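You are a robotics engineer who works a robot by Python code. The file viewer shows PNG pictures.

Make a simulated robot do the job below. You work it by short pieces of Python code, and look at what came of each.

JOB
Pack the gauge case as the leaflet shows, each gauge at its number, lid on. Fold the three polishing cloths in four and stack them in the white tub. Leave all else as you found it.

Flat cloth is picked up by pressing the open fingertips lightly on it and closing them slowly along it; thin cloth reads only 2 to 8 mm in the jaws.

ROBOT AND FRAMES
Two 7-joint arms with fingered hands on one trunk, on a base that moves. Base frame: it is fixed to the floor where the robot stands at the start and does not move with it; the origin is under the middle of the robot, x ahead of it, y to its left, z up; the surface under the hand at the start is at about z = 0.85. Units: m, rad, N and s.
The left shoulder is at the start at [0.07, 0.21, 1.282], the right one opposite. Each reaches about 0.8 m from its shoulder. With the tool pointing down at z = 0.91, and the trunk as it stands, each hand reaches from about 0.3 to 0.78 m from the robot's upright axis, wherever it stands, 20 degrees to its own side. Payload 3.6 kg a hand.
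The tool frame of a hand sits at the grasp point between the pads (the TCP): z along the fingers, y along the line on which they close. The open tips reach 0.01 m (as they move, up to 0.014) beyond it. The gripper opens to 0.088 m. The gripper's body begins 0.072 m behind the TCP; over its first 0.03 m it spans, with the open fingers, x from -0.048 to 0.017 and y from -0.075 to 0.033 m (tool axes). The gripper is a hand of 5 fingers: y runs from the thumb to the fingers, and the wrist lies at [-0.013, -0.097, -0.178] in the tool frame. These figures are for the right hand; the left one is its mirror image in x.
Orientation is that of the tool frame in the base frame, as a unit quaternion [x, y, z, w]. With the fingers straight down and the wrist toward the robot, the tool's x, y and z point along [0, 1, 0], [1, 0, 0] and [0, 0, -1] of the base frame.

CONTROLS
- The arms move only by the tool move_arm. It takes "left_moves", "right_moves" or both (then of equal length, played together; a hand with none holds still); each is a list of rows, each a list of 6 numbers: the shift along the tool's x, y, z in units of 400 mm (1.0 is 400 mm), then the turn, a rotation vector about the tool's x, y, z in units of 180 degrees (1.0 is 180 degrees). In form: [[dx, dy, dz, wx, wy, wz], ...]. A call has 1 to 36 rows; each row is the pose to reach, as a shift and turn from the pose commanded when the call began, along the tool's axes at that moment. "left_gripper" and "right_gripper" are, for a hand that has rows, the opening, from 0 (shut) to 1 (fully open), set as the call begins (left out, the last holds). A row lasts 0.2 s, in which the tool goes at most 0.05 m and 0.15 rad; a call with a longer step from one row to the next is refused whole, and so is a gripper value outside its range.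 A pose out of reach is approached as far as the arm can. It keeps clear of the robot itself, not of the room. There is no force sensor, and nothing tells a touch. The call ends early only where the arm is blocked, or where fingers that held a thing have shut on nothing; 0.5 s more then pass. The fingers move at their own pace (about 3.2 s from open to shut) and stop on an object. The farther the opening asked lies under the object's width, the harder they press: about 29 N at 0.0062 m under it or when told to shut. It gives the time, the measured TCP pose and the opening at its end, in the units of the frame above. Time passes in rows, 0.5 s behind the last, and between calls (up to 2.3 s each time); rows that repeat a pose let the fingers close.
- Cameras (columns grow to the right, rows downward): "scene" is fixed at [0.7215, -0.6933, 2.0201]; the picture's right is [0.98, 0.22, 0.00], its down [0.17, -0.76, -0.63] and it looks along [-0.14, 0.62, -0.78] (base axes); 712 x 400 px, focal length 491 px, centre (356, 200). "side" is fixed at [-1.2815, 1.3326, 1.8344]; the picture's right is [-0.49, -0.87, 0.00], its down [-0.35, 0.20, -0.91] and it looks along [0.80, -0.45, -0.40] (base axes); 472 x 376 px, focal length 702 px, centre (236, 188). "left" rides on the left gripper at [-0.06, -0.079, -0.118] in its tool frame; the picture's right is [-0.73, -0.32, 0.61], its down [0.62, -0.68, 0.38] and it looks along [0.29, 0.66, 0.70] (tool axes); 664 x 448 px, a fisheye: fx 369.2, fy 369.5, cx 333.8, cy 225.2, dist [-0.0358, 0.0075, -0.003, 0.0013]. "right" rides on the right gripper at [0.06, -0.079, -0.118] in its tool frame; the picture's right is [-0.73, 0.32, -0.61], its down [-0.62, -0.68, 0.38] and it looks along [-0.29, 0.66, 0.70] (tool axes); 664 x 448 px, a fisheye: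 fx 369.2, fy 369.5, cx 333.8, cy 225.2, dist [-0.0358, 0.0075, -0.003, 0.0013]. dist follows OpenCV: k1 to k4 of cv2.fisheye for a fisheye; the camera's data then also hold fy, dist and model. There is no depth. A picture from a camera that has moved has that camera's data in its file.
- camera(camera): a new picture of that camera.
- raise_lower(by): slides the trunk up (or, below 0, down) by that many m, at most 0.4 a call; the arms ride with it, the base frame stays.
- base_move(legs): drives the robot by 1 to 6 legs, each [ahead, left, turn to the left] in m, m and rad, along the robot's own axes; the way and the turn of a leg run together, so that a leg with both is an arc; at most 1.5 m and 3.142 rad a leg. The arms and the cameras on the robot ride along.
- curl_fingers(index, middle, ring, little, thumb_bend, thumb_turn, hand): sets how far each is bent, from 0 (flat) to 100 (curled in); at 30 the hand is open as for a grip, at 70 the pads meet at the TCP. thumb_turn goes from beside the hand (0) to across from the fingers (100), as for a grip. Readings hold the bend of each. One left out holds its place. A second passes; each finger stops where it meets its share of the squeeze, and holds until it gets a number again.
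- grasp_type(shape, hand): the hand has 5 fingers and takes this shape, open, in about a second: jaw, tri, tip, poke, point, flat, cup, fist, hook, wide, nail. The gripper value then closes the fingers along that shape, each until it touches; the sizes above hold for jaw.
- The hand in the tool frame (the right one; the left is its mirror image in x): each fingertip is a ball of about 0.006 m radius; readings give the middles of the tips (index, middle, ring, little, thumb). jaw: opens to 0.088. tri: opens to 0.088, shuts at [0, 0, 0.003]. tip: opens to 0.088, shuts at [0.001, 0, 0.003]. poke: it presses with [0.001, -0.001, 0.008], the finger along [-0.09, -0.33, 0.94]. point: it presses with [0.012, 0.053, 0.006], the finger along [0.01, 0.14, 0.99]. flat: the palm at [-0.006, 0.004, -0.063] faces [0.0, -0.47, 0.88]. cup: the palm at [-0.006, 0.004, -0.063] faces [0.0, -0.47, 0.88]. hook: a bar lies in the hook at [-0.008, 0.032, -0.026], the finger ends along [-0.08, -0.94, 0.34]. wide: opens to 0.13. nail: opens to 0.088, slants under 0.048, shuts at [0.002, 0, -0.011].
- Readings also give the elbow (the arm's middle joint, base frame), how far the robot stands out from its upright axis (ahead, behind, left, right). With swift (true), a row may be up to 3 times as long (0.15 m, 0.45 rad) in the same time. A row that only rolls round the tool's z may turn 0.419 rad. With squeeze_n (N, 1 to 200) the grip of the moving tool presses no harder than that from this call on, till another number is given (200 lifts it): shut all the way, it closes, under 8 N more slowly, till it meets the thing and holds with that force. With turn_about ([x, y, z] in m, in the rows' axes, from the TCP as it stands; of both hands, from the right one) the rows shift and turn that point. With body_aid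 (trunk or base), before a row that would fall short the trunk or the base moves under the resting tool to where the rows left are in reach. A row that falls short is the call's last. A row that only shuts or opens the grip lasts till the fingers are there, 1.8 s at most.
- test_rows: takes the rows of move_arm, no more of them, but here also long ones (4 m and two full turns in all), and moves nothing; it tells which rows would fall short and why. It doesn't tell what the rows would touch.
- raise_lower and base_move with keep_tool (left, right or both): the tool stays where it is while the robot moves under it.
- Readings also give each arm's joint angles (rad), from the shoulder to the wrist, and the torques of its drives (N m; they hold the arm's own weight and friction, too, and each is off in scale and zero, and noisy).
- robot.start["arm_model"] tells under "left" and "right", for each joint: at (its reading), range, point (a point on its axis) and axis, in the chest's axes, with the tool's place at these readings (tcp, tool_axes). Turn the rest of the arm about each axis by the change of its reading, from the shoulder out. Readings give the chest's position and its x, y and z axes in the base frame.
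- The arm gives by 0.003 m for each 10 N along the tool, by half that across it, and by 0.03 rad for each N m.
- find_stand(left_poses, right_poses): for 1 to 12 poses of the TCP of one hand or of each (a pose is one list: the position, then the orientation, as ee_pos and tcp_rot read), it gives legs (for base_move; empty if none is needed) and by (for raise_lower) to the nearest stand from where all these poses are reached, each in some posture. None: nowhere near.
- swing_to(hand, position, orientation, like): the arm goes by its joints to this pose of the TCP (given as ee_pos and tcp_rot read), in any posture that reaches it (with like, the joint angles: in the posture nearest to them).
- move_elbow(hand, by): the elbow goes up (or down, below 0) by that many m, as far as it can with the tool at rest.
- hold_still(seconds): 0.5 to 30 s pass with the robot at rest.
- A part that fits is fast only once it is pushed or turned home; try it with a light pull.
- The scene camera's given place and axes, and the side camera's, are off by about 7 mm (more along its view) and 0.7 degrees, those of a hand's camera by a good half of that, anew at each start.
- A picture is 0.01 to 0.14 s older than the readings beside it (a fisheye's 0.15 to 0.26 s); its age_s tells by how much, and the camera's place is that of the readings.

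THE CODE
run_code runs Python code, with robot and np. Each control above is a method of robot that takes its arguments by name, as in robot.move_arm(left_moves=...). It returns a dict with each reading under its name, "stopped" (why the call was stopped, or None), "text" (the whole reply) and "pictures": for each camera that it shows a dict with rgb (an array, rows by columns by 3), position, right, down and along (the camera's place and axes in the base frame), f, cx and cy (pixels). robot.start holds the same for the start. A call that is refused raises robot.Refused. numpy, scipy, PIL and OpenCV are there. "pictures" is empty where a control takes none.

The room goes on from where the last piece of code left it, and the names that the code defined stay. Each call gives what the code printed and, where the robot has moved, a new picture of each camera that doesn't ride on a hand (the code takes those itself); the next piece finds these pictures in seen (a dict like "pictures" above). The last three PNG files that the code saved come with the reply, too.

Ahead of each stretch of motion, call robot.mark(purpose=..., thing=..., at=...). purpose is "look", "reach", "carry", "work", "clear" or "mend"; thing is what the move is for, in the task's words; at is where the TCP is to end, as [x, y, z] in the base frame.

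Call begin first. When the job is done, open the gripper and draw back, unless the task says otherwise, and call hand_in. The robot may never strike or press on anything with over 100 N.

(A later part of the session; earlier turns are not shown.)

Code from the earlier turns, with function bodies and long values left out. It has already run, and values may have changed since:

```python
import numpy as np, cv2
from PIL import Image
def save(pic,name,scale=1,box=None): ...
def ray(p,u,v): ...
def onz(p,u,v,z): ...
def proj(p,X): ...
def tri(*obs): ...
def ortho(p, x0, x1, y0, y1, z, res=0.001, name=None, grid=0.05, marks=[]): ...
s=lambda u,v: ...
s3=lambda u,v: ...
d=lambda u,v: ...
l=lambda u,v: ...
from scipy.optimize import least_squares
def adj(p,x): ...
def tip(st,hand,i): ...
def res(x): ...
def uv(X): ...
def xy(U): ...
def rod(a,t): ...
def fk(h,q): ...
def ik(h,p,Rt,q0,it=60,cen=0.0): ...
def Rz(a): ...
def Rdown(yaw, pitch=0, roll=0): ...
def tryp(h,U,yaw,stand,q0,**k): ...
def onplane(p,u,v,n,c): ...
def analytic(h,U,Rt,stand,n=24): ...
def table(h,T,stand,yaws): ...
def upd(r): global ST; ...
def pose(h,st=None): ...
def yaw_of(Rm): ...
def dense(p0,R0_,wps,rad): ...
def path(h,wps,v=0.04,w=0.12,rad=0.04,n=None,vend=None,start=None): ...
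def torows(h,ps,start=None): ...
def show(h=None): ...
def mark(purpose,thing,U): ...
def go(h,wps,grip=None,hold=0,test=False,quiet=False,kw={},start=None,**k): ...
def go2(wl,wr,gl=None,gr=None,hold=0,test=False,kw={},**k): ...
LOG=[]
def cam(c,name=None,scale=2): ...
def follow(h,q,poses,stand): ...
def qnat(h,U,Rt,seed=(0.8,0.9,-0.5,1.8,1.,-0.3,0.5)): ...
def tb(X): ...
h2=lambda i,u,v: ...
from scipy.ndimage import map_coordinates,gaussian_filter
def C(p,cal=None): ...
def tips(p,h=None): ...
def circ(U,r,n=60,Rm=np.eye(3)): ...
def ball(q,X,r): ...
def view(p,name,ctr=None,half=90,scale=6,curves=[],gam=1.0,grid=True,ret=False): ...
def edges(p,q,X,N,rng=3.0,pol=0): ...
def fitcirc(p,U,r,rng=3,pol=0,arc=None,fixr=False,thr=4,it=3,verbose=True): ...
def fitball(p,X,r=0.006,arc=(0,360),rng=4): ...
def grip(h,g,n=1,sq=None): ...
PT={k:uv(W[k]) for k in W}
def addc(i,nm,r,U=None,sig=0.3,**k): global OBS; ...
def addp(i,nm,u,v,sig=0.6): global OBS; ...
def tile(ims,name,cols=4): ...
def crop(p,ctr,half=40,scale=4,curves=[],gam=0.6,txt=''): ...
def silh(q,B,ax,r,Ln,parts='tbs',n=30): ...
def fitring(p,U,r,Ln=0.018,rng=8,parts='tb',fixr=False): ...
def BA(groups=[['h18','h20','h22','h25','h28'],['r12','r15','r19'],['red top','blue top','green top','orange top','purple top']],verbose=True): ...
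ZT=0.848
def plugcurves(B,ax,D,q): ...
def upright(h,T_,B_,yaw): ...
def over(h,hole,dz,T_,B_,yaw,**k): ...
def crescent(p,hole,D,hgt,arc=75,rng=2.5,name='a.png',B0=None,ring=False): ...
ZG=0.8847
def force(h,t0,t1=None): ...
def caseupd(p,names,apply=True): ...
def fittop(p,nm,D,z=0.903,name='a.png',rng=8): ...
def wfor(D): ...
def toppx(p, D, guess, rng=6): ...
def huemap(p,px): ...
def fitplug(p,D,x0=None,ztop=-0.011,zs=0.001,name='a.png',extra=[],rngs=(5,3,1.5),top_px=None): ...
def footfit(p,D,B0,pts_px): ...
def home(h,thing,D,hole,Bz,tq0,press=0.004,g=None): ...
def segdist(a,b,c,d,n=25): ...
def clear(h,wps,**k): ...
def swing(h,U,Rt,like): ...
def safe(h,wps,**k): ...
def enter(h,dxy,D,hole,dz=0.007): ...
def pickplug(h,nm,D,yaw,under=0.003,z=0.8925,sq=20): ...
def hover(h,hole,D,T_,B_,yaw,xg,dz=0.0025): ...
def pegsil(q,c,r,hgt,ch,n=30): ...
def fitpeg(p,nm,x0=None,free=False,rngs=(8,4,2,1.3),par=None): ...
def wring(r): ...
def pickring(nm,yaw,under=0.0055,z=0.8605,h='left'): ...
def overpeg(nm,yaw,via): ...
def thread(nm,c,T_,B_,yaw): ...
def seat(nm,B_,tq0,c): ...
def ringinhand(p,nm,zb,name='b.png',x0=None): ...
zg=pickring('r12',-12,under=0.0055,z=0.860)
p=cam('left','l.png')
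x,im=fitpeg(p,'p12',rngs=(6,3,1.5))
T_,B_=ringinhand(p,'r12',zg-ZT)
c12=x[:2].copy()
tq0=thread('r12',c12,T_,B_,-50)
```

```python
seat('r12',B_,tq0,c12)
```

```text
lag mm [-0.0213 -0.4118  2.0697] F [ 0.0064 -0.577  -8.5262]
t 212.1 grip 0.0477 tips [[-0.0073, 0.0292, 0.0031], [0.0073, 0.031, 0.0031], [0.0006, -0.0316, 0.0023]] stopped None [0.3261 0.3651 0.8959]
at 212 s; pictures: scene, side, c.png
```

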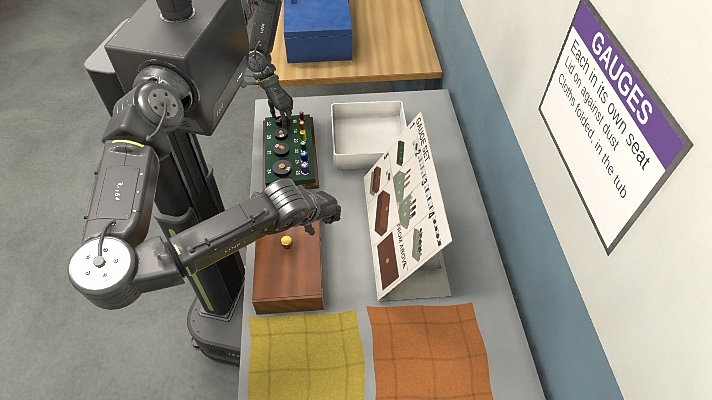

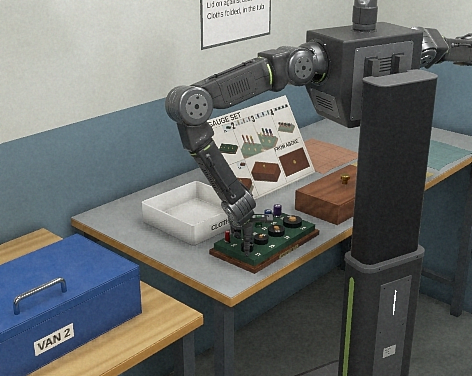

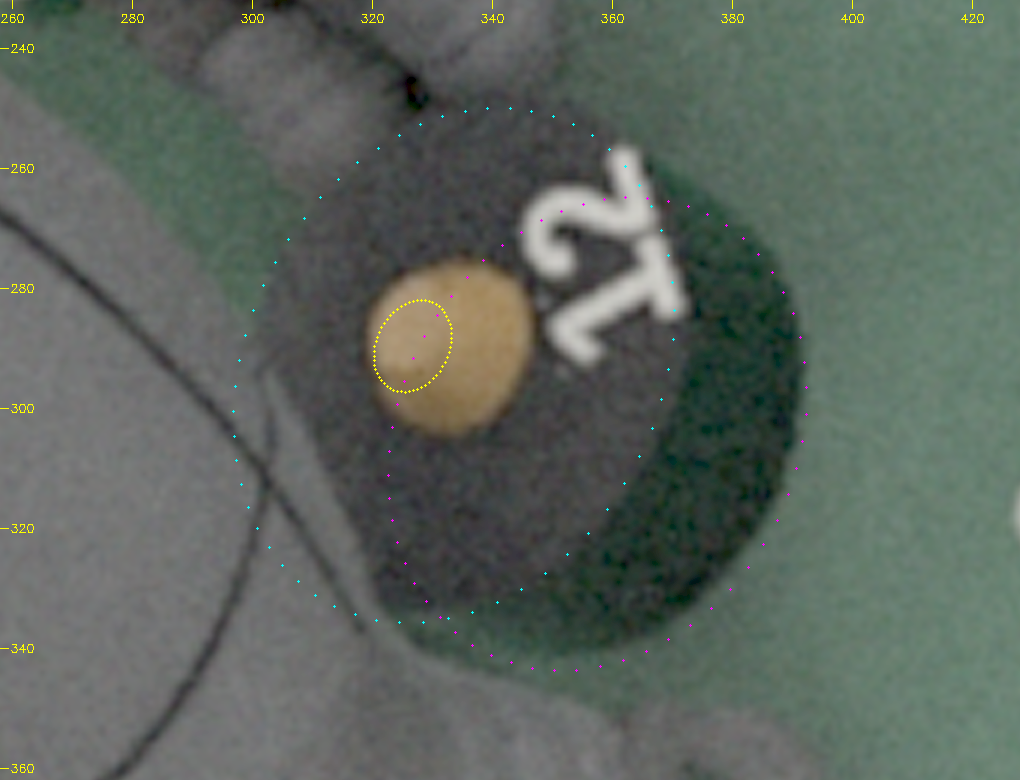

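```python
A0=np.array([0.586,0.13,ZT]);e_up=np.array([0.737-0.586,0,1.117-ZT]);Lh=np.linalg.norm(e_up);e_up/=Lh
def leaf(p,res=0.0004):
    q=C(p);a=np.arange(Lh+0.01,-0.01,-res);b=np.arange(-0.01,0.43,res)
    Aa,Bb=np.meshgrid(a,b,indexing='ij')
    X=A0+Aa[...,None]*e_up+Bb[...,None]*np.array([0,-1.,0])
    m=proj(q,X).astype(np.float32)
    return cv2.remap(p['rgb'],m[...,0],m[...,1],cv2.INTER_CUBIC)
sc=[]
for i,p in enumerate(LOG):
    if p['cam'] in('left','right'):
        q=C(p);X=np.array([A0+e_up*a_+np.array([0,-b_,0]) for a_ in(0.02,0.15) for b_ in(0.02,0.2,0.4)])
        m=proj(q,X);ok=((m[:,0]>0)&(m[:,0]<664)&(m[:,1]>0)&(m[:,1]<448)).all()
        ar=cv2.contourArea(cv2.convexHull(m.astype(np.float32)))
        if ok: sc.append((ar,i,p['cam']))
sc.sort(reverse=True);print(sc[:10])
for k,(ar,i,c_) in enumerate(sc[:3]): Image.fromarray(leaf(LOG[i])).save('abc'[k]+'.png')
for i,p in enumerate(LOG):
    if p['cam'] in('left','right'): print(i,p['cam'],np.round(C(p)['position'],2),end='; ')
```

```text
[(69329.46467826515, 41, 'right'), (24473.087154648907, 6, 'right'), (18040.569371073972, 12, 'right'), (16064.956079376629, 3, 'right')]
0 left [0.37 0.26 1.23]; 1 right [ 0.5  -0.04  1.15]; 2 right [ 0.26 -0.2   1.27]; 3 right [ 0.2  -0.35  1.25]; 4 left [0.37 0.26 1.23]; 5 left [0.52 0.33 1.23]; 6 right [ 0.34 -0.29  1.25]; 7 left [0.72 0.46 1.06]; 8 left [0.72 0.46 1.01]; 9 left [0.72 0.46 1.01]; 10 left [0.72 0.46 1.11]; 11 left [0.3  0.38 1.06]; 12 right [ 0.34 -0.28  1.35]; 15 left [0.3  0.38 1.06]; 16 left [0.29 0.39 1.04]; 17 left [0.29 0.39 1.03]; 18 left [0.29 0.39 1.01]; 19 left [0.29 0.39 1.01]; 20 left [0.29 0.39 1.01]; 21 left [0.29 0.39 1.  ]; 22 left [0.33 0.38 1.1 ]; 23 left [0.41 0.5  1.06]; 24 left [0.41 0.5  1.01]; 25 left [0.41 0.5  1.01]; 26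 left [0.31 0.29 1.06]; 27 left [0.31 0.3  1.05]; 28 left [0.31 0.3  1.04]; 29 left [0.31 0.3  1.02]; 30 left [0.31 0.3  1.02]; 31 left [0.69 0.27 1.1 ]; 32 left [0.69 0.27 1.12]; 33 left [0.78 0.17 1.05]; 34 left [0.78 0.17 1.01]; 35 left [0.78 0.17 1.01]; 36 left [0.31 0.34 1.06]; 37 left [0.31 0.34 1.05]; 38 left [0.31 0.34 1.04]; 39 left [0.31 0.34 1.02]; 40 left [0.31 0.34 1.02]; 41 right [ 0.46 -0.26  1.06]; 42 left [0.72 0.23 1.06]; 45 right [ 0.46 -0.26  1.01]; 46 right [ 0.46 -0.26  1.01]; 47 right [0.31 0.24 1.06]; 48 right [0.31 0.24 1.06]; 49 right [0.31 0.23 1.05]; 50 right [0.31 0.23 1.04]; 51 right [0.31 0.23 1.02]; 52 right [0.31 0.23 1.02]; 53 right [ 0.42 -0.17  1.05]; 54 right [ 0.42 -0.17  1.01]; 55 right [ 0.42 -0.17  1.01]; 56 right [0.31 0.19 1.06]; 57 right [0.3  0.19 1.04]; 58 right [0.3  0.19 1.04]; 59 right [0.3  0.2  1.03]; 60 right [0.3  0.2  1.03]; 61 right [0.28 0.19 1.02]; 62 right [0.29 0.2  1.02]; 63 right [0.29 0.2  1.  ]; 64 right [0.29 0.2  1.  ]; 65 left [0.79 0.19 1.06]; 66 left [0.8  0.19 1.01]; 67 left [0.8  0.19 1.01]; 68 left [0.31 0.15 1.06]; 69 left [0.31 0.16 1.05]; 70 left [0.31 0.16 1.04]; 71 left [0.31 0.16 1.02]; 72 left [0.31 0.16 1.02]; 73 left [0.4  0.09 1.02]; 74 left [0.4  0.09 0.98]; 75 left [0.4  0.09 0.98]; 76 left [0.24 0.33 1.08]; 77 left [0.24 0.33 1.03]; 78 left [0.24 0.33 1.01]; 79 left [0.63 0.43 1.04]; 80 left [0.63 0.43 0.98]; 81 left [0.63 0.43 0.98]; 82 left [0.24 0.18 1.08]; 83 left [0.24 0.18 1.03]; 84 left [0.24 0.18 1.01]; 85 left [0.71 0.39 1.02]; 86 left [0.71 0.39 0.98]; 87 left [0.71 0.39 0.98]; 88 left [0.24 0.26 1.08]; 89 left [0.23 0.25 1.02]; 90 left [0.23 0.25 1.  ]; 91 left [0.78 0.24 1.02]; 92 left [0.79 0.24 0.98]; 93 left [0.79 0.24 0.98]; 94 left [0.24 0.39 1.08]; 95 left [0.24 0.39 1.08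]; 96 left [0.24 0.39 1.03]; 97 left [0.24 0.39 1.01];
at 212 s; pictures: a.png, b.png, c.png
```

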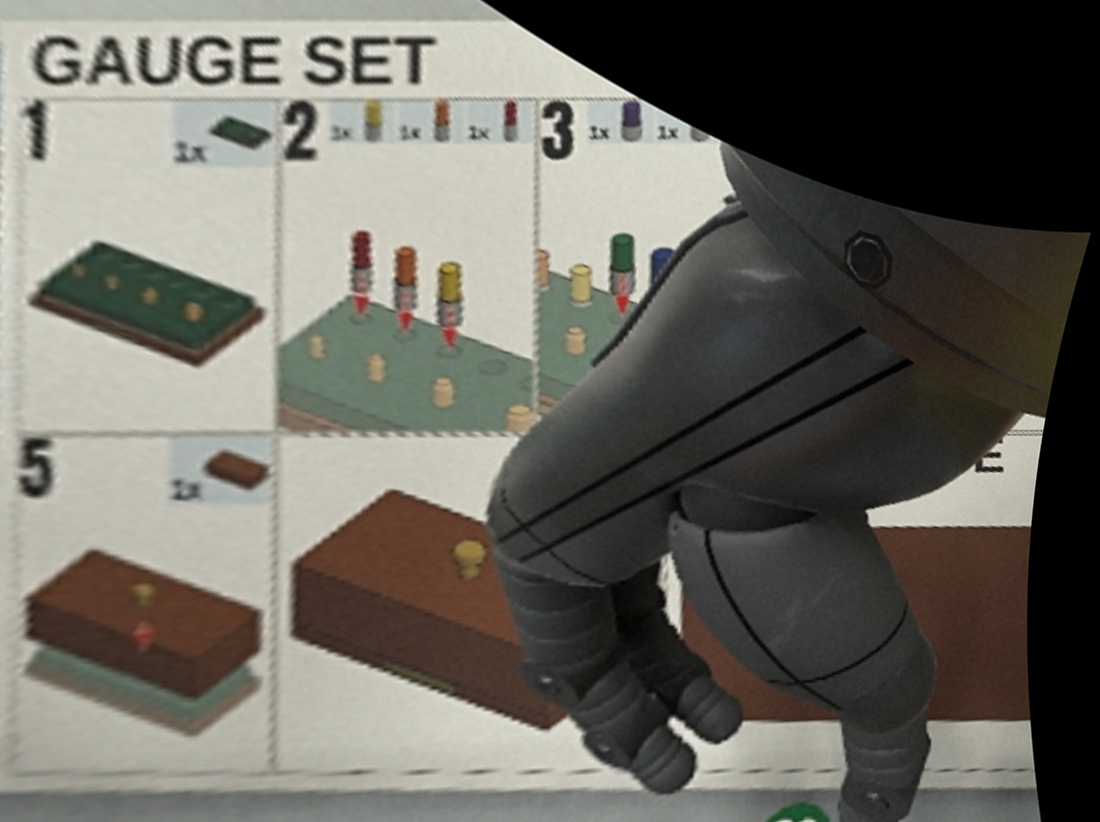

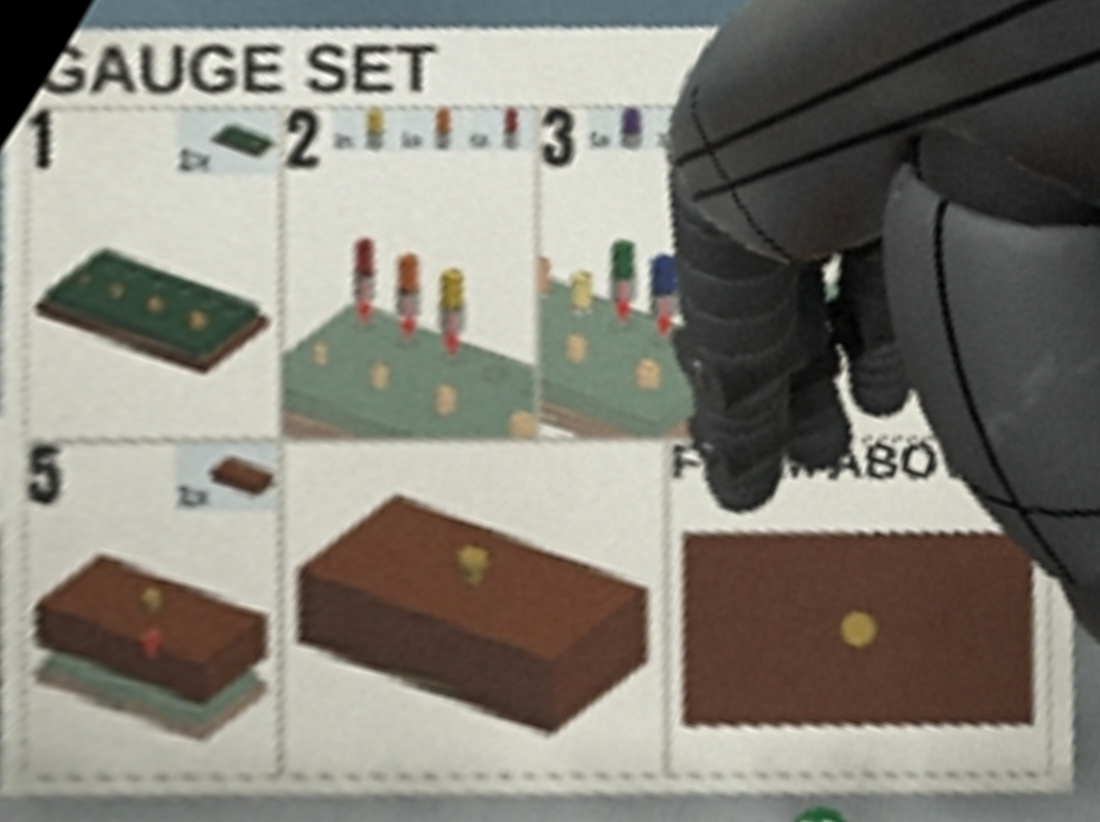

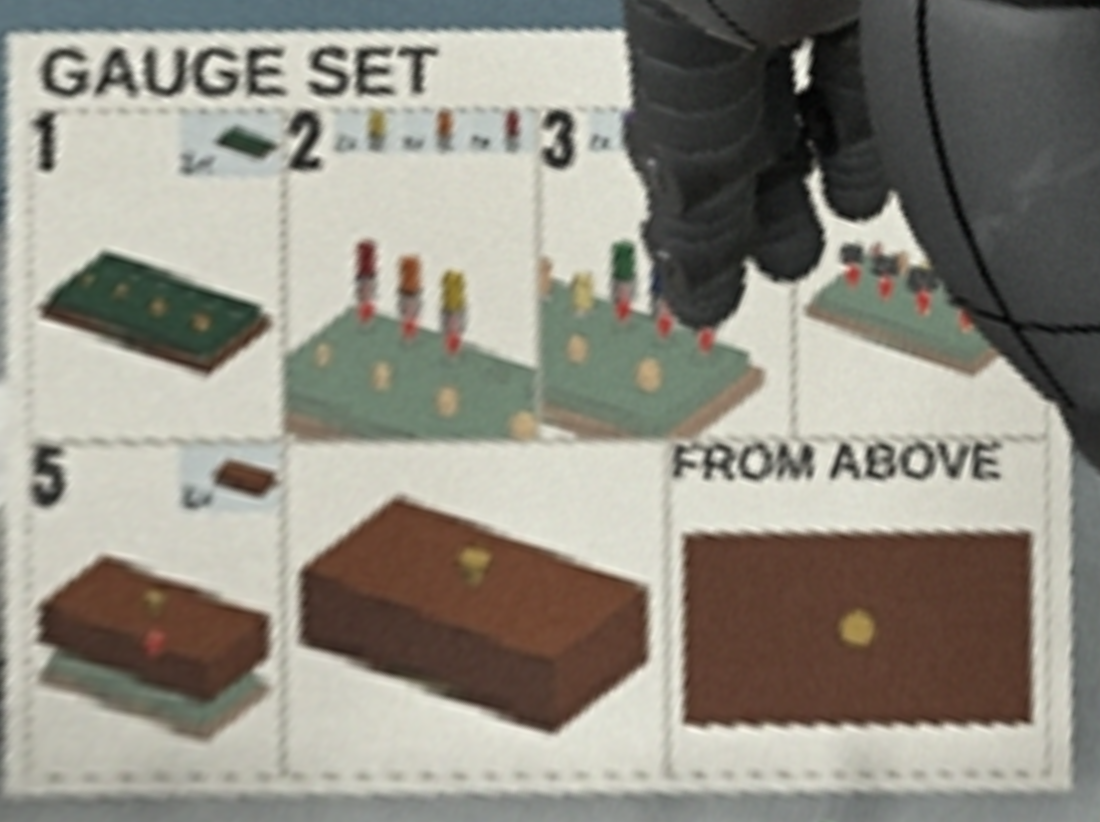

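```python
ims=[cv2.resize(LOG[i]['rgb'],None,fx=1.0,fy=1.0) for i in(76,82,88,68,47,56,22,11,73)]
tile(ims,'a.png',3)
ims=[cv2.resize(LOG[i]['rgb'],None,fx=1.0,fy=1.0) for i in(1,2,3,6,12,41,53,54,0)]
tile(ims,'b.png',3)
```

```text
at 212 s; pictures: a.png, b.png
```

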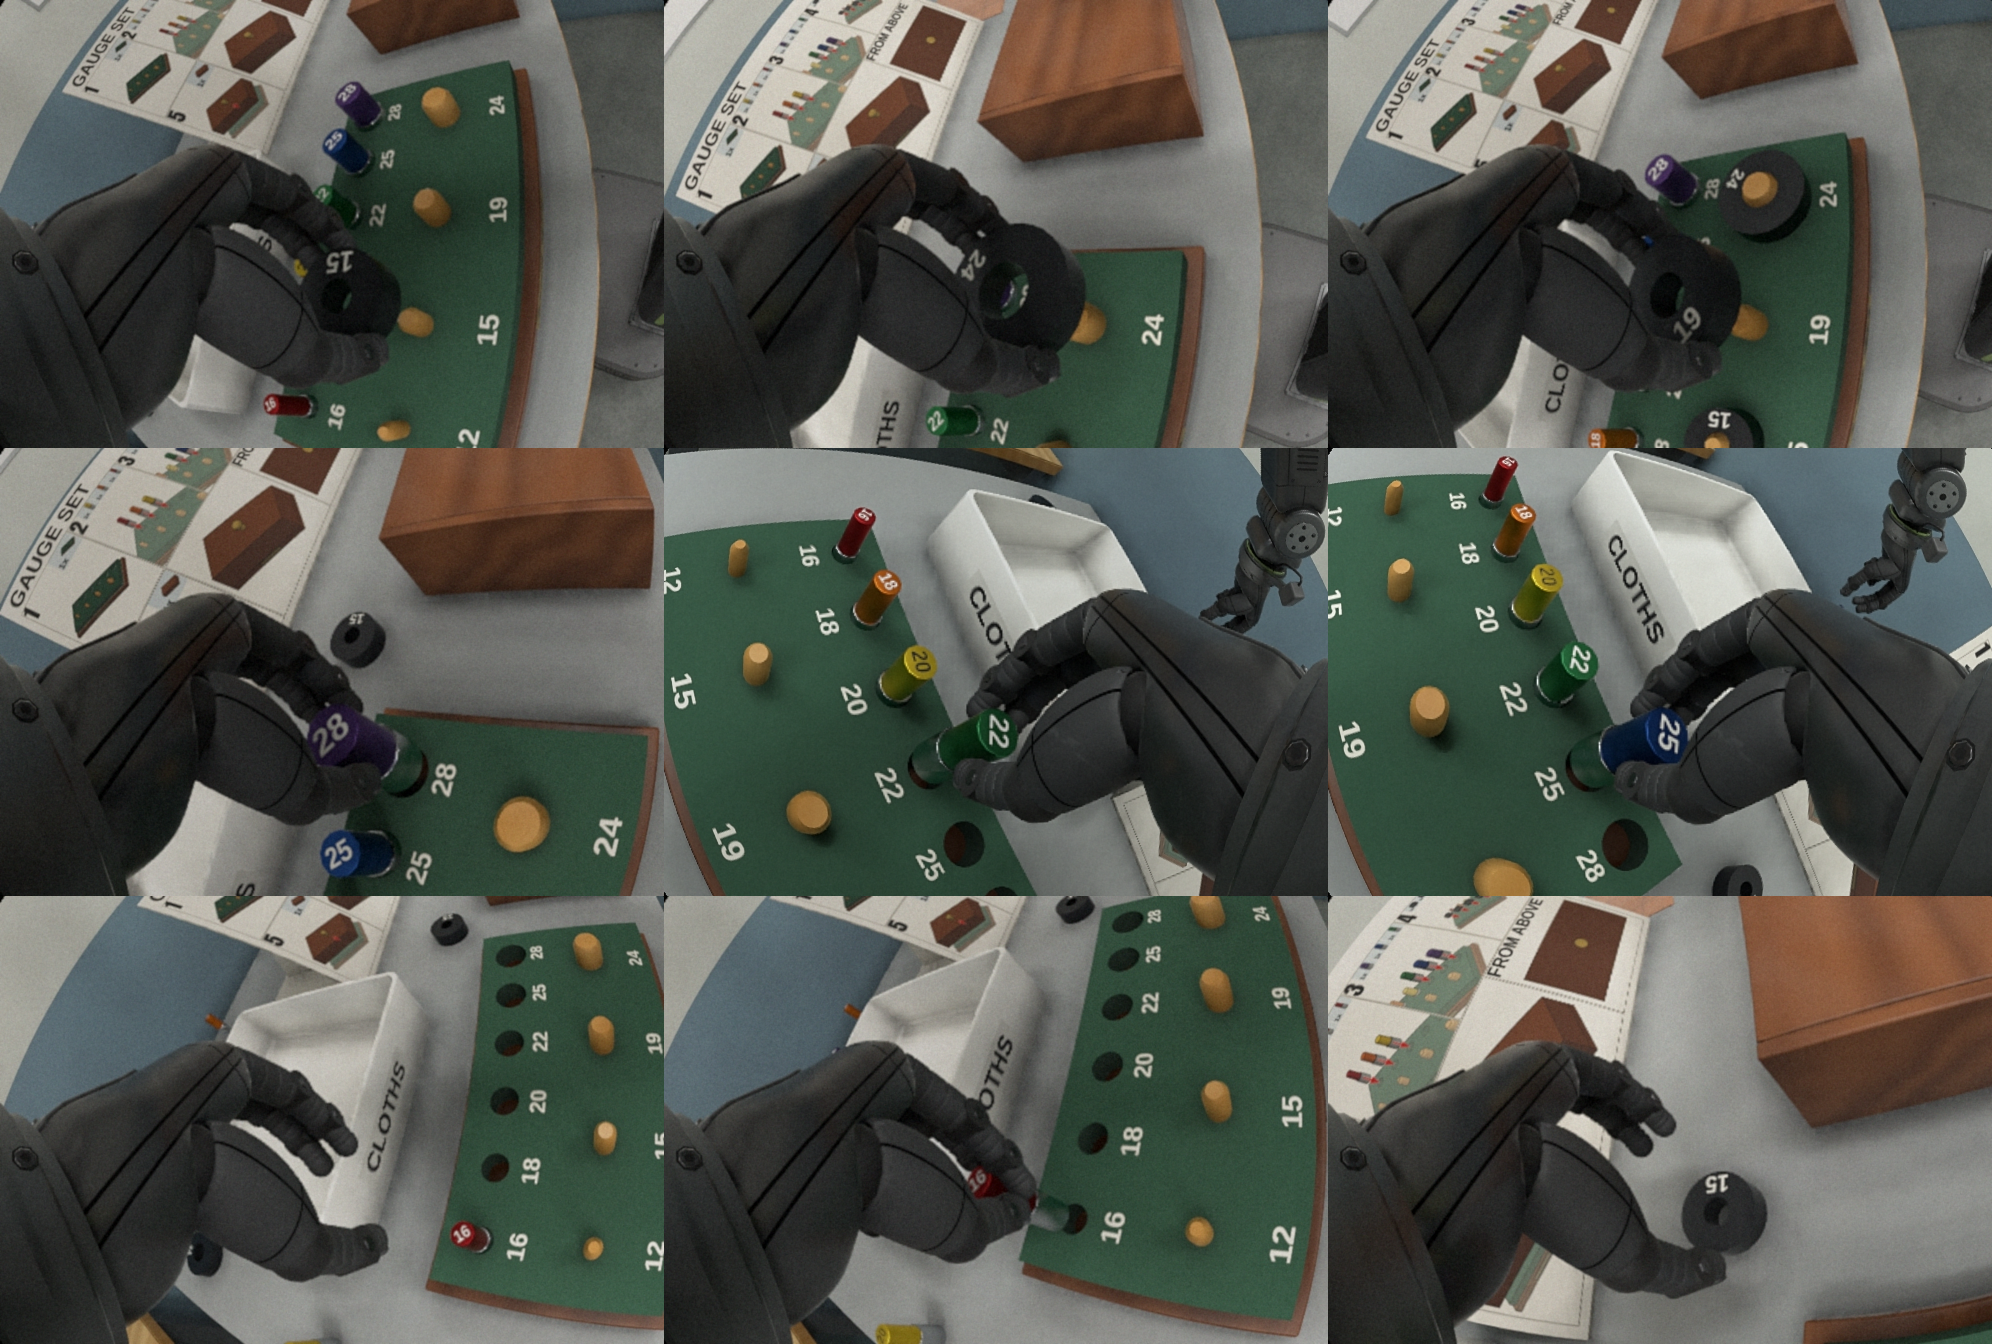

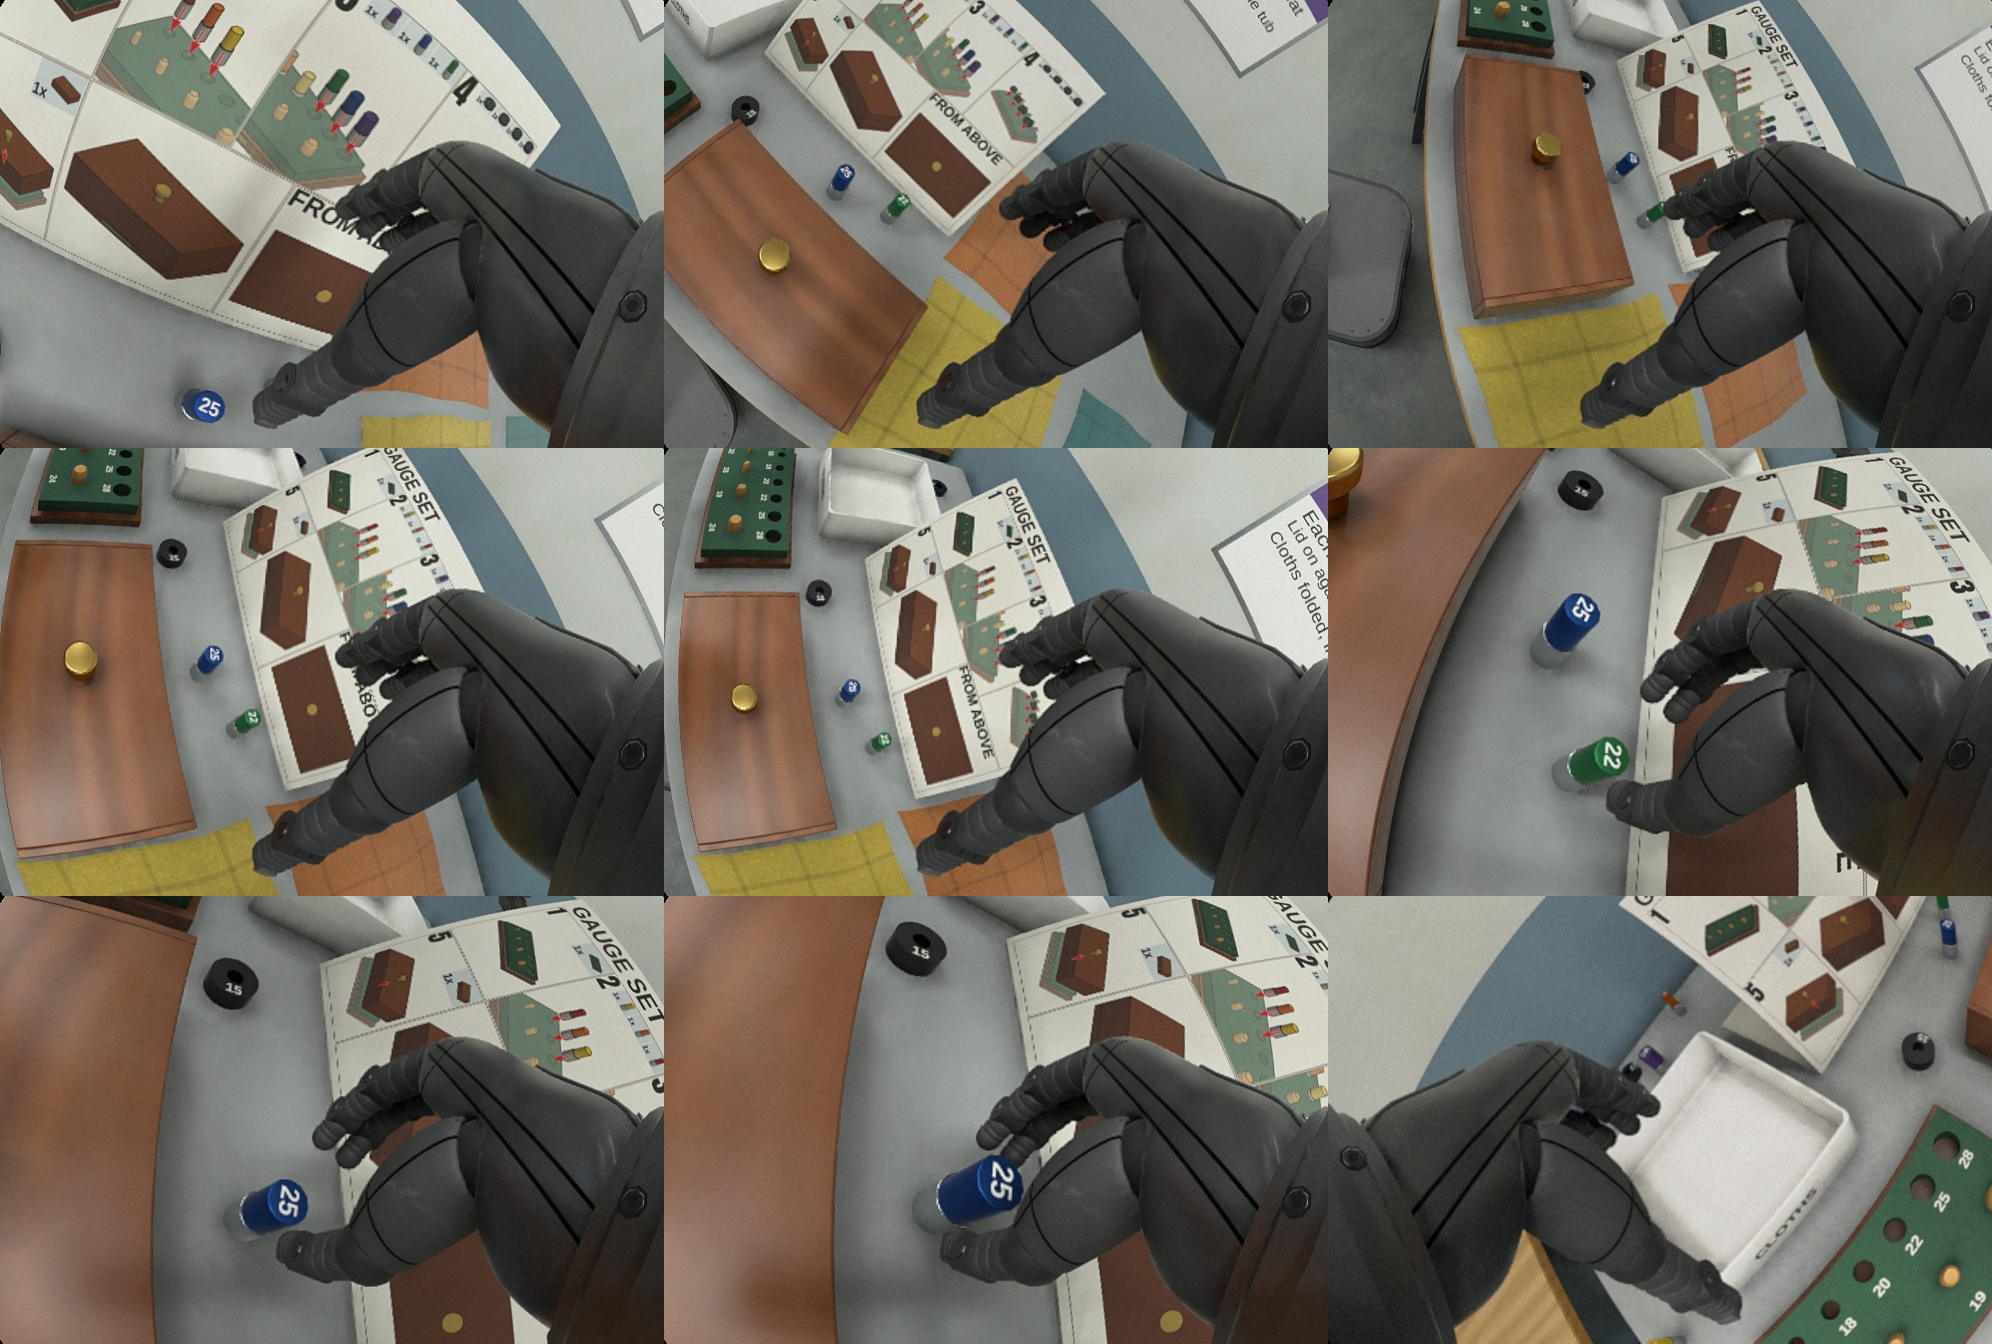

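```python
K=np.array([0.357,-0.1475,0.94]);ims=[]
for i in(2,3,6,12,41,45):
    ims.append(crop(LOG[i],K,35,7,[circ(np.r_[K[:2],0.949],0.015),circ(np.r_[K[:2],0.9175],0.009)],0.7,str(i)))
ps=cam('side');pc=cam('scene')
ims.append(crop(ps,K,17,14,[],0.7));ims.append(crop(pc,K,17,14,[],0.7))
ims=[cv2.resize(im,(490,490)) for im in ims]
tile(ims,'a.png',4)
Image.fromarray(cv2.resize(LOG[41]['rgb'][:100,:100],None,fx=8,fy=8,interpolation=cv2.INTER_CUBIC)).save('b.png')
```

```text
at 212 s; pictures: a.png, b.png
```

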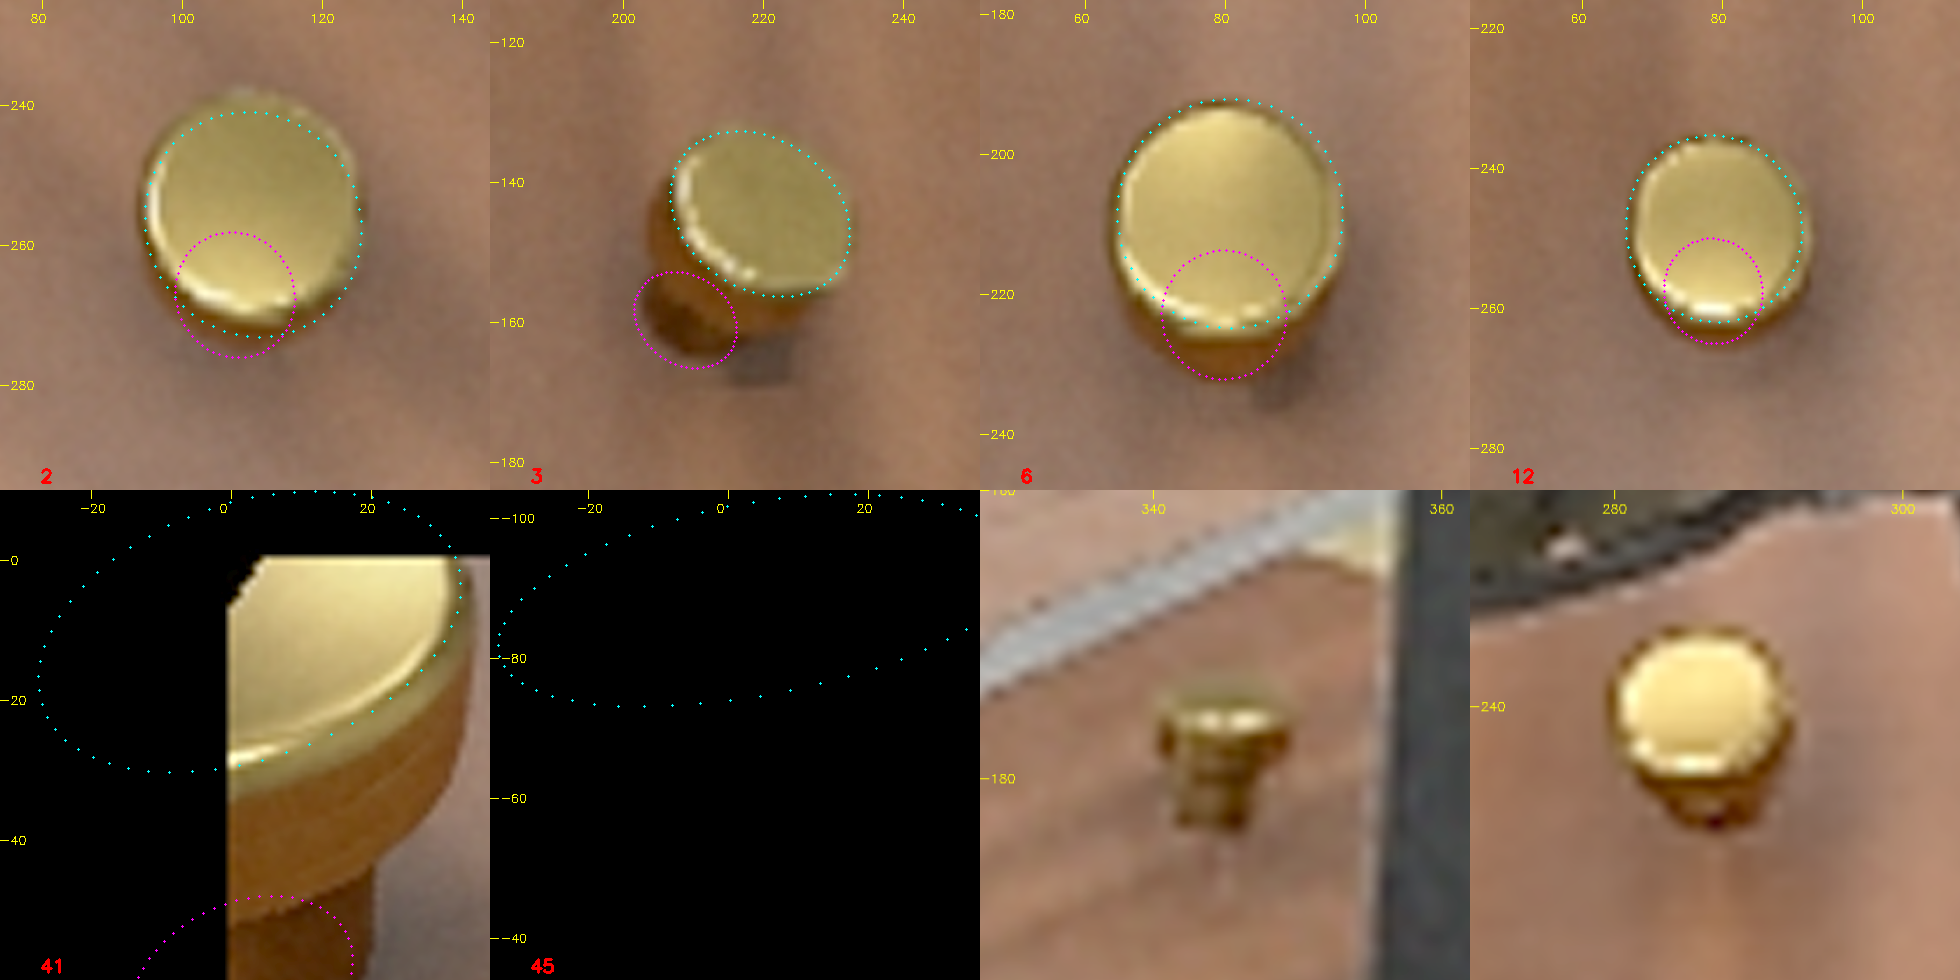

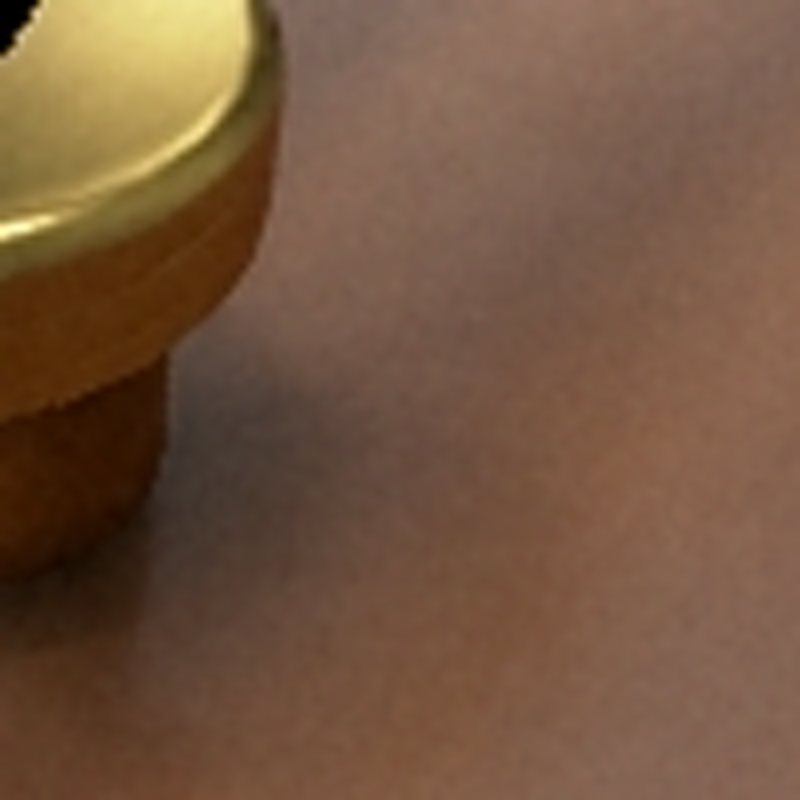

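```python
def seg(A,B,n=30,m=0.04):
    t=np.linspace(m,1-m,n)[:,None];return np.array(A)*(1-t)+np.array(B)*t
def rect(c,th,a,b,z,Rm=None):
    "corners NL,FL,FR,NR"
    Rm=Rz(th) if Rm is None else Rm
    return np.array([np.r_[c[:2],z]+Rm@[sx*a/2,sy*b/2,0] for sx,sy in((-1,1),(1,1),(1,-1),(-1,-1))])
def sides(K4,which='LFRN',n=30):
    o=[];c=K4.mean(0)
    for k,nm in enumerate('LFRN'):
        if nm in which:
            X=seg(K4[k],K4[(k+1)%4],n);N=X.mean(0)-c;N=N/np.linalg.norm(N);o.append((X,np.tile(N,(n,1))))
    return o
def col(p,px): 
    if 'sm' not in p: p['sm']=gaussian_filter(p['rgb'].astype(float),(0.6,0.6,0))
    return np.stack([map_coordinates(p['sm'][...,c],[px[:,1],px[:,0]],order=1,mode='nearest') for c in range(3)],-1)
isgreen=lambda c:(c[:,1]>c[:,0]*1.2)&(c[:,1]>c[:,2]*1.05)
isbrown=lambda c:(c[:,0]>c[:,1]*1.18)&(c[:,0]>c[:,2]*1.3)
def fitmulti(ps,model,x0,rngs=(8,4,2),prior=None,xs=None,verbose=True):
    "model(x,k)->list of (X,N,test) ; test(inside,outside)->mask"
    qs=[C(p) for p in ps];x=np.array(x0,float)
    for rg in rngs:
        E=[]
        for k,(p,q) in enumerate(zip(ps,qs)):
            Ek=[]
            for X,N,test in model(x,k):
                e,n,g=edges(p,q,X,N,rg);ok=(g>4)&test(col(p,e-2*n),col(p,e+2*n))&((X-q['position'])@q['along']>0.02)
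                Ek.append((e,n,ok))
            E.append(Ek)
        def rs(x):
            o=[(((proj(q,X)-e)*n).sum(1))[ok] for k,q in enumerate(qs) for (X,N,_),(e,n,ok) in zip(model(x,k),E[k])]
            return np.concatenate(o+([prior(x)] if prior else []))
        npri=len(prior(x)) if prior else 0
        def loss(z):
            o=np.array([np.log1p(z),1/(1+z),-1/(1+z)**2])
            if npri: o[0,-npri:]=z[-npri:];o[1,-npri:]=1;o[2,-npri:]=0
            return o
        so=least_squares(rs,x,loss=loss,f_scale=0.6,x_scale=xs if xs is not None else 1e-3);x=so.x
    if verbose: print('n',[[int(e[2].sum()) for e in Ek] for Ek in E],'med %.2f'%np.median(abs(so.fun)))
    ims=[]
    for k,(p,q) in enumerate(zip(ps,qs)):
        im=cv2.resize((255*(p['rgb']/255.)**0.7).astype(np.uint8),None,fx=2,fy=2,interpolation=cv2.INTER_CUBIC)
        for (X,N,_),(e,n,ok) in zip(model(x,k),E[k]):
            for a,o in zip(proj(q,X),ok):
                if np.all(np.abs(a)<3000): cv2.circle(im,tuple(int(v) for v in np.round((a*2+0.5)*16)),20,(0,255,255) if o else (255,0,255),-1,cv2.LINE_AA,4)
        ims.append(im)
    return x,ims,so
tG=lambda i,o:isgreen(i)&~isgreen(o)
tGG=lambda i,o:isgreen(i)&isgreen(o)&(i[:,1]>o[:,1]*1.1)
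tB=lambda i,o:isbrown(i)&~isbrown(o)&~isgreen(o)&(o.mean(1)>75)
ZB=0.8647
def casemodel(c,th,ag,bg,ab,bb,q,zg=ZG,zb=ZB):
    G=rect(c,th,ag,bg,zg);G0=rect(c,th,ag,bg,zb);Bt=rect(c,th,ab,bb,zb);B0=rect(c,th,ab,bb,ZT);o=[]
    for nm in 'LFRN':
        (X,N),=sides(G,nm);vis=(q['position']-X[0])@N[0]>0
        o.append(sides(G0 if vis else G,nm)[0]+(tG,))
        if vis and (q['position']-X[0])@N[0]>0.02: o.append((X,N,tGG))
        (X,N),=sides(Bt,nm);vis=(q['position']-X[0])@N[0]>0
        o.append(sides(B0 if vis else Bt,nm)[0]+(tB,))
    return o
ids=[22,76,82,88,68,95];ps_=[LOG[i] for i in ids];qs_=[C(p) for p in ps_]
def mk(x0):
    # freeze the visibility at x0
    def casem(c,th,ag,bg,ab,bb,q,c0=np.array([0.354,0.258]),zg=ZG,zb=ZB):
        G=rect(c,th,ag,bg,zg);G0=rect(c,th,ag,bg,zb);Bt=rect(c,th,ab,bb,zb);B0=rect(c,th,ab,bb,ZT);o=[]
        for nm,N0,hg in zip('LFRN',([0,1],[1,0],[0,-1],[-1,0]),(0.145,0.075,0.145,0.075)):
            dd=(q['position'][:2]-c0)@N0-hg
            o.append(sides(G0 if dd>0 else G,nm)[0]+(tG,))
            if dd>0.02: o.append(sides(G,nm)[0]+(tGG,))
            o.append(sides(B0 if dd>0.009 else Bt,nm)[0]+(tB,))
        return o
    return casem
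casem=mk(None)
def model(x,k): return casem(x[6+3*k:8+3*k],x[8+3*k]*1000,*x[:4],qs_[k],zg=x[4],zb=x[5])
x0=np.r_[0.15,0.289,0.168,0.307,ZG,ZB,np.tile([0.353,0.257,0.0013],len(ids))]
xc,ims,so=fitmulti(ps_,model,x0,prior=lambda x:np.r_[(x[4]-ZG)/0.0002,(x[5]-ZB)/0.001,(x[6::3]-x[6::3].mean())/0.002,(x[7::3]-x[7::3].mean())/0.002])
print(xc[:6],'\n',xc[6:].reshape(-1,3)*[1,1,1000])
tile([ims[0],ims[2],ims[3],ims[5]],'a.png',2)
```

```text
n [[30, 30, 24, 0, 30, 0, 8, 6], [1, 0, 6, 0, 26, 1, 24, 25, 23], [0, 0, 3, 0, 14, 17, 11, 11, 10], [0, 0, 4, 0, 27, 1, 16, 20, 12], [0, 0, 3, 0, 30, 21, 7, 8], [18, 23, 6, 0, 15, 1, 28, 21, 30]] med 0.25
[0.1507 0.2898 0.1689 0.3091 0.8847 0.865 ] 
 [[0.3551 0.2567 1.2695]
 [0.3546 0.2563 1.3711]
 [0.3541 0.2557 1.0501]
 [0.3528 0.256  1.8919]
 [0.3539 0.2564 1.3185]
 [0.3533 0.2556 2.4785]]
at 212 s; pictures: none, as the robot has not moved
```

```python
def lidm(c,Rm,a,b,hh,q,c0,R0):
    "c: centre of the lid's top face (3D); silhouette edges only"
    Tp=rect(c,0,a,b,c[2],Rm);Bo=Tp-Rm[:,2]*hh;o=[];vis=[]
    for nm,N0,hg in zip('LFRN',([0,1,0],[1,0,0],[0,-1,0],[-1,0,0]),(0.1545,0.0845,0.1545,0.0845)):
        dd=(q['position']-c0)@(R0@N0)-hg;vis.append(dd>0)
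        o.append(sides(Bo if dd>0 else Tp,nm)[0]+(tL,))
    for k in range(4):
        if vis[k-1]!=vis[k]:
            X=seg(Tp[k],Bo[k],12,0.1);v_=X.mean(0)-q['position'];N=np.cross(v_,Rm[:,2]);N/=np.linalg.norm(N)
            if N@(X.mean(0)-c)<0: N=-N
            o.append((X,np.tile(N,(12,1)),tL))
    return o
tL=lambda i,o:isbrown(i)&~isbrown(o)
ids=[2,3,6,12,82,68,88,73,53];ps_=[LOG[i] for i in ids];qs_=[C(p) for p in ps_];cl0=np.array([0.357,-0.1475,0.9165])
def model(x,k): return lidm(np.r_[x[3+4*k:5+4*k],ZT+x[2]+x[6+4*k]],Rz(x[5+4*k]*1000),x[0],x[1],x[2],qs_[k],cl0,np.eye(3))
x0=np.r_[0.169,0.308,0.0685,np.tile([0.357,-0.1475,0.0,0],len(ids))]
xl,ims,so=fitmulti(ps_,model,x0,prior=lambda x:np.r_[x[6::4]/0.0007,(x[3::4]-x[3::4].mean())/0.001,(x[4::4]-x[4::4].mean())/0.001,(x[5::4]-x[5::4].mean())/0.0003])
print(xl[:3],'\n',xl[3:].reshape(-1,4)*[1,1,1000,1000])
tile([cv2.resize(im,None,fx=0.7,fy=0.7,interpolation=cv2.INTER_AREA) for im in(ims[1],ims[2],ims[4],ims[5])],'a.png',2)
for yw in(50,65,80):
    print(yw)
    wp=[((0.357,-0.1475,1.0),yw),((0.357,-0.1475,0.935),yw),((0.357,-0.1475,1.025),yw),((0.354,0.256,1.025),yw+1.3),((0.354,0.256,0.95),yw+1.3)]
    go('right',wp,test=True,v=0.05,w=0.14)
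```

```text
n [[19, 30, 30, 21, 0, 12], [30, 29, 1, 4, 5, 7], [30, 30, 30, 15], [30, 30, 30, 30], [30, 17, 0, 2, 12, 0], [30, 9, 0, 4, 12, 12], [30, 9, 0, 2, 12, 0], [18, 11, 0, 0, 0, 12], [1, 17, 0, 0]] med 0.16
[0.1703 0.3101 0.07  ] 
 [[ 0.359  -0.1461  0.467   0.4251]
 [ 0.3585 -0.1465  0.4088  0.6934]
 [ 0.3568 -0.1472  0.3445  0.0438]
 [ 0.358  -0.1466  0.3165 -0.0316]
 [ 0.3585 -0.1476  0.3593  0.1654]
 [ 0.3582 -0.1475  0.3591 -0.0706]
 [ 0.3584 -0.1477  0.3283  0.1684]
 [ 0.3577 -0.1471  0.3887 -0.0786]
 [ 0.3577 -0.1467  0.3959  0.1372]]
50
17 right hand would fall short: row 13, 14, 15 (row 13: the arm would meet the robot's body; short by 0.009 m and 0.0 rad; another posture of the arm reaches the last pose; with body_aid the robot looks for a place from which the rows are in reach)
right fingertips at the last pose, as now bent (base frame): [[0.267, 0.374, 0.947], [0.281, 0.369, 0.948], [0.284, 0.336, 0.998], [0.293, 0.332, 1.003], [0.257, 0.328, 0.949]]
65
17 every row is in reach
right fingertips at the last pose, as now bent (base frame): [[0.261, 0.374, 0.947], [0.276, 0.372, 0.948], [0.286, 0.341, 0.998], [0.296, 0.339, 1.003], [0.263, 0.326, 0.949]]
80
17 every row is in reach
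right fingertips at the last pose, as now bent (base frame): [[0.255, 0.372, 0.947], [0.27, 0.374, 0.948], [0.288, 0.347, 0.998], [0.298, 0.347, 1.003], [0.27, 0.326, 0.949]]
at 212 s; pictures: scene, side, a.png
```

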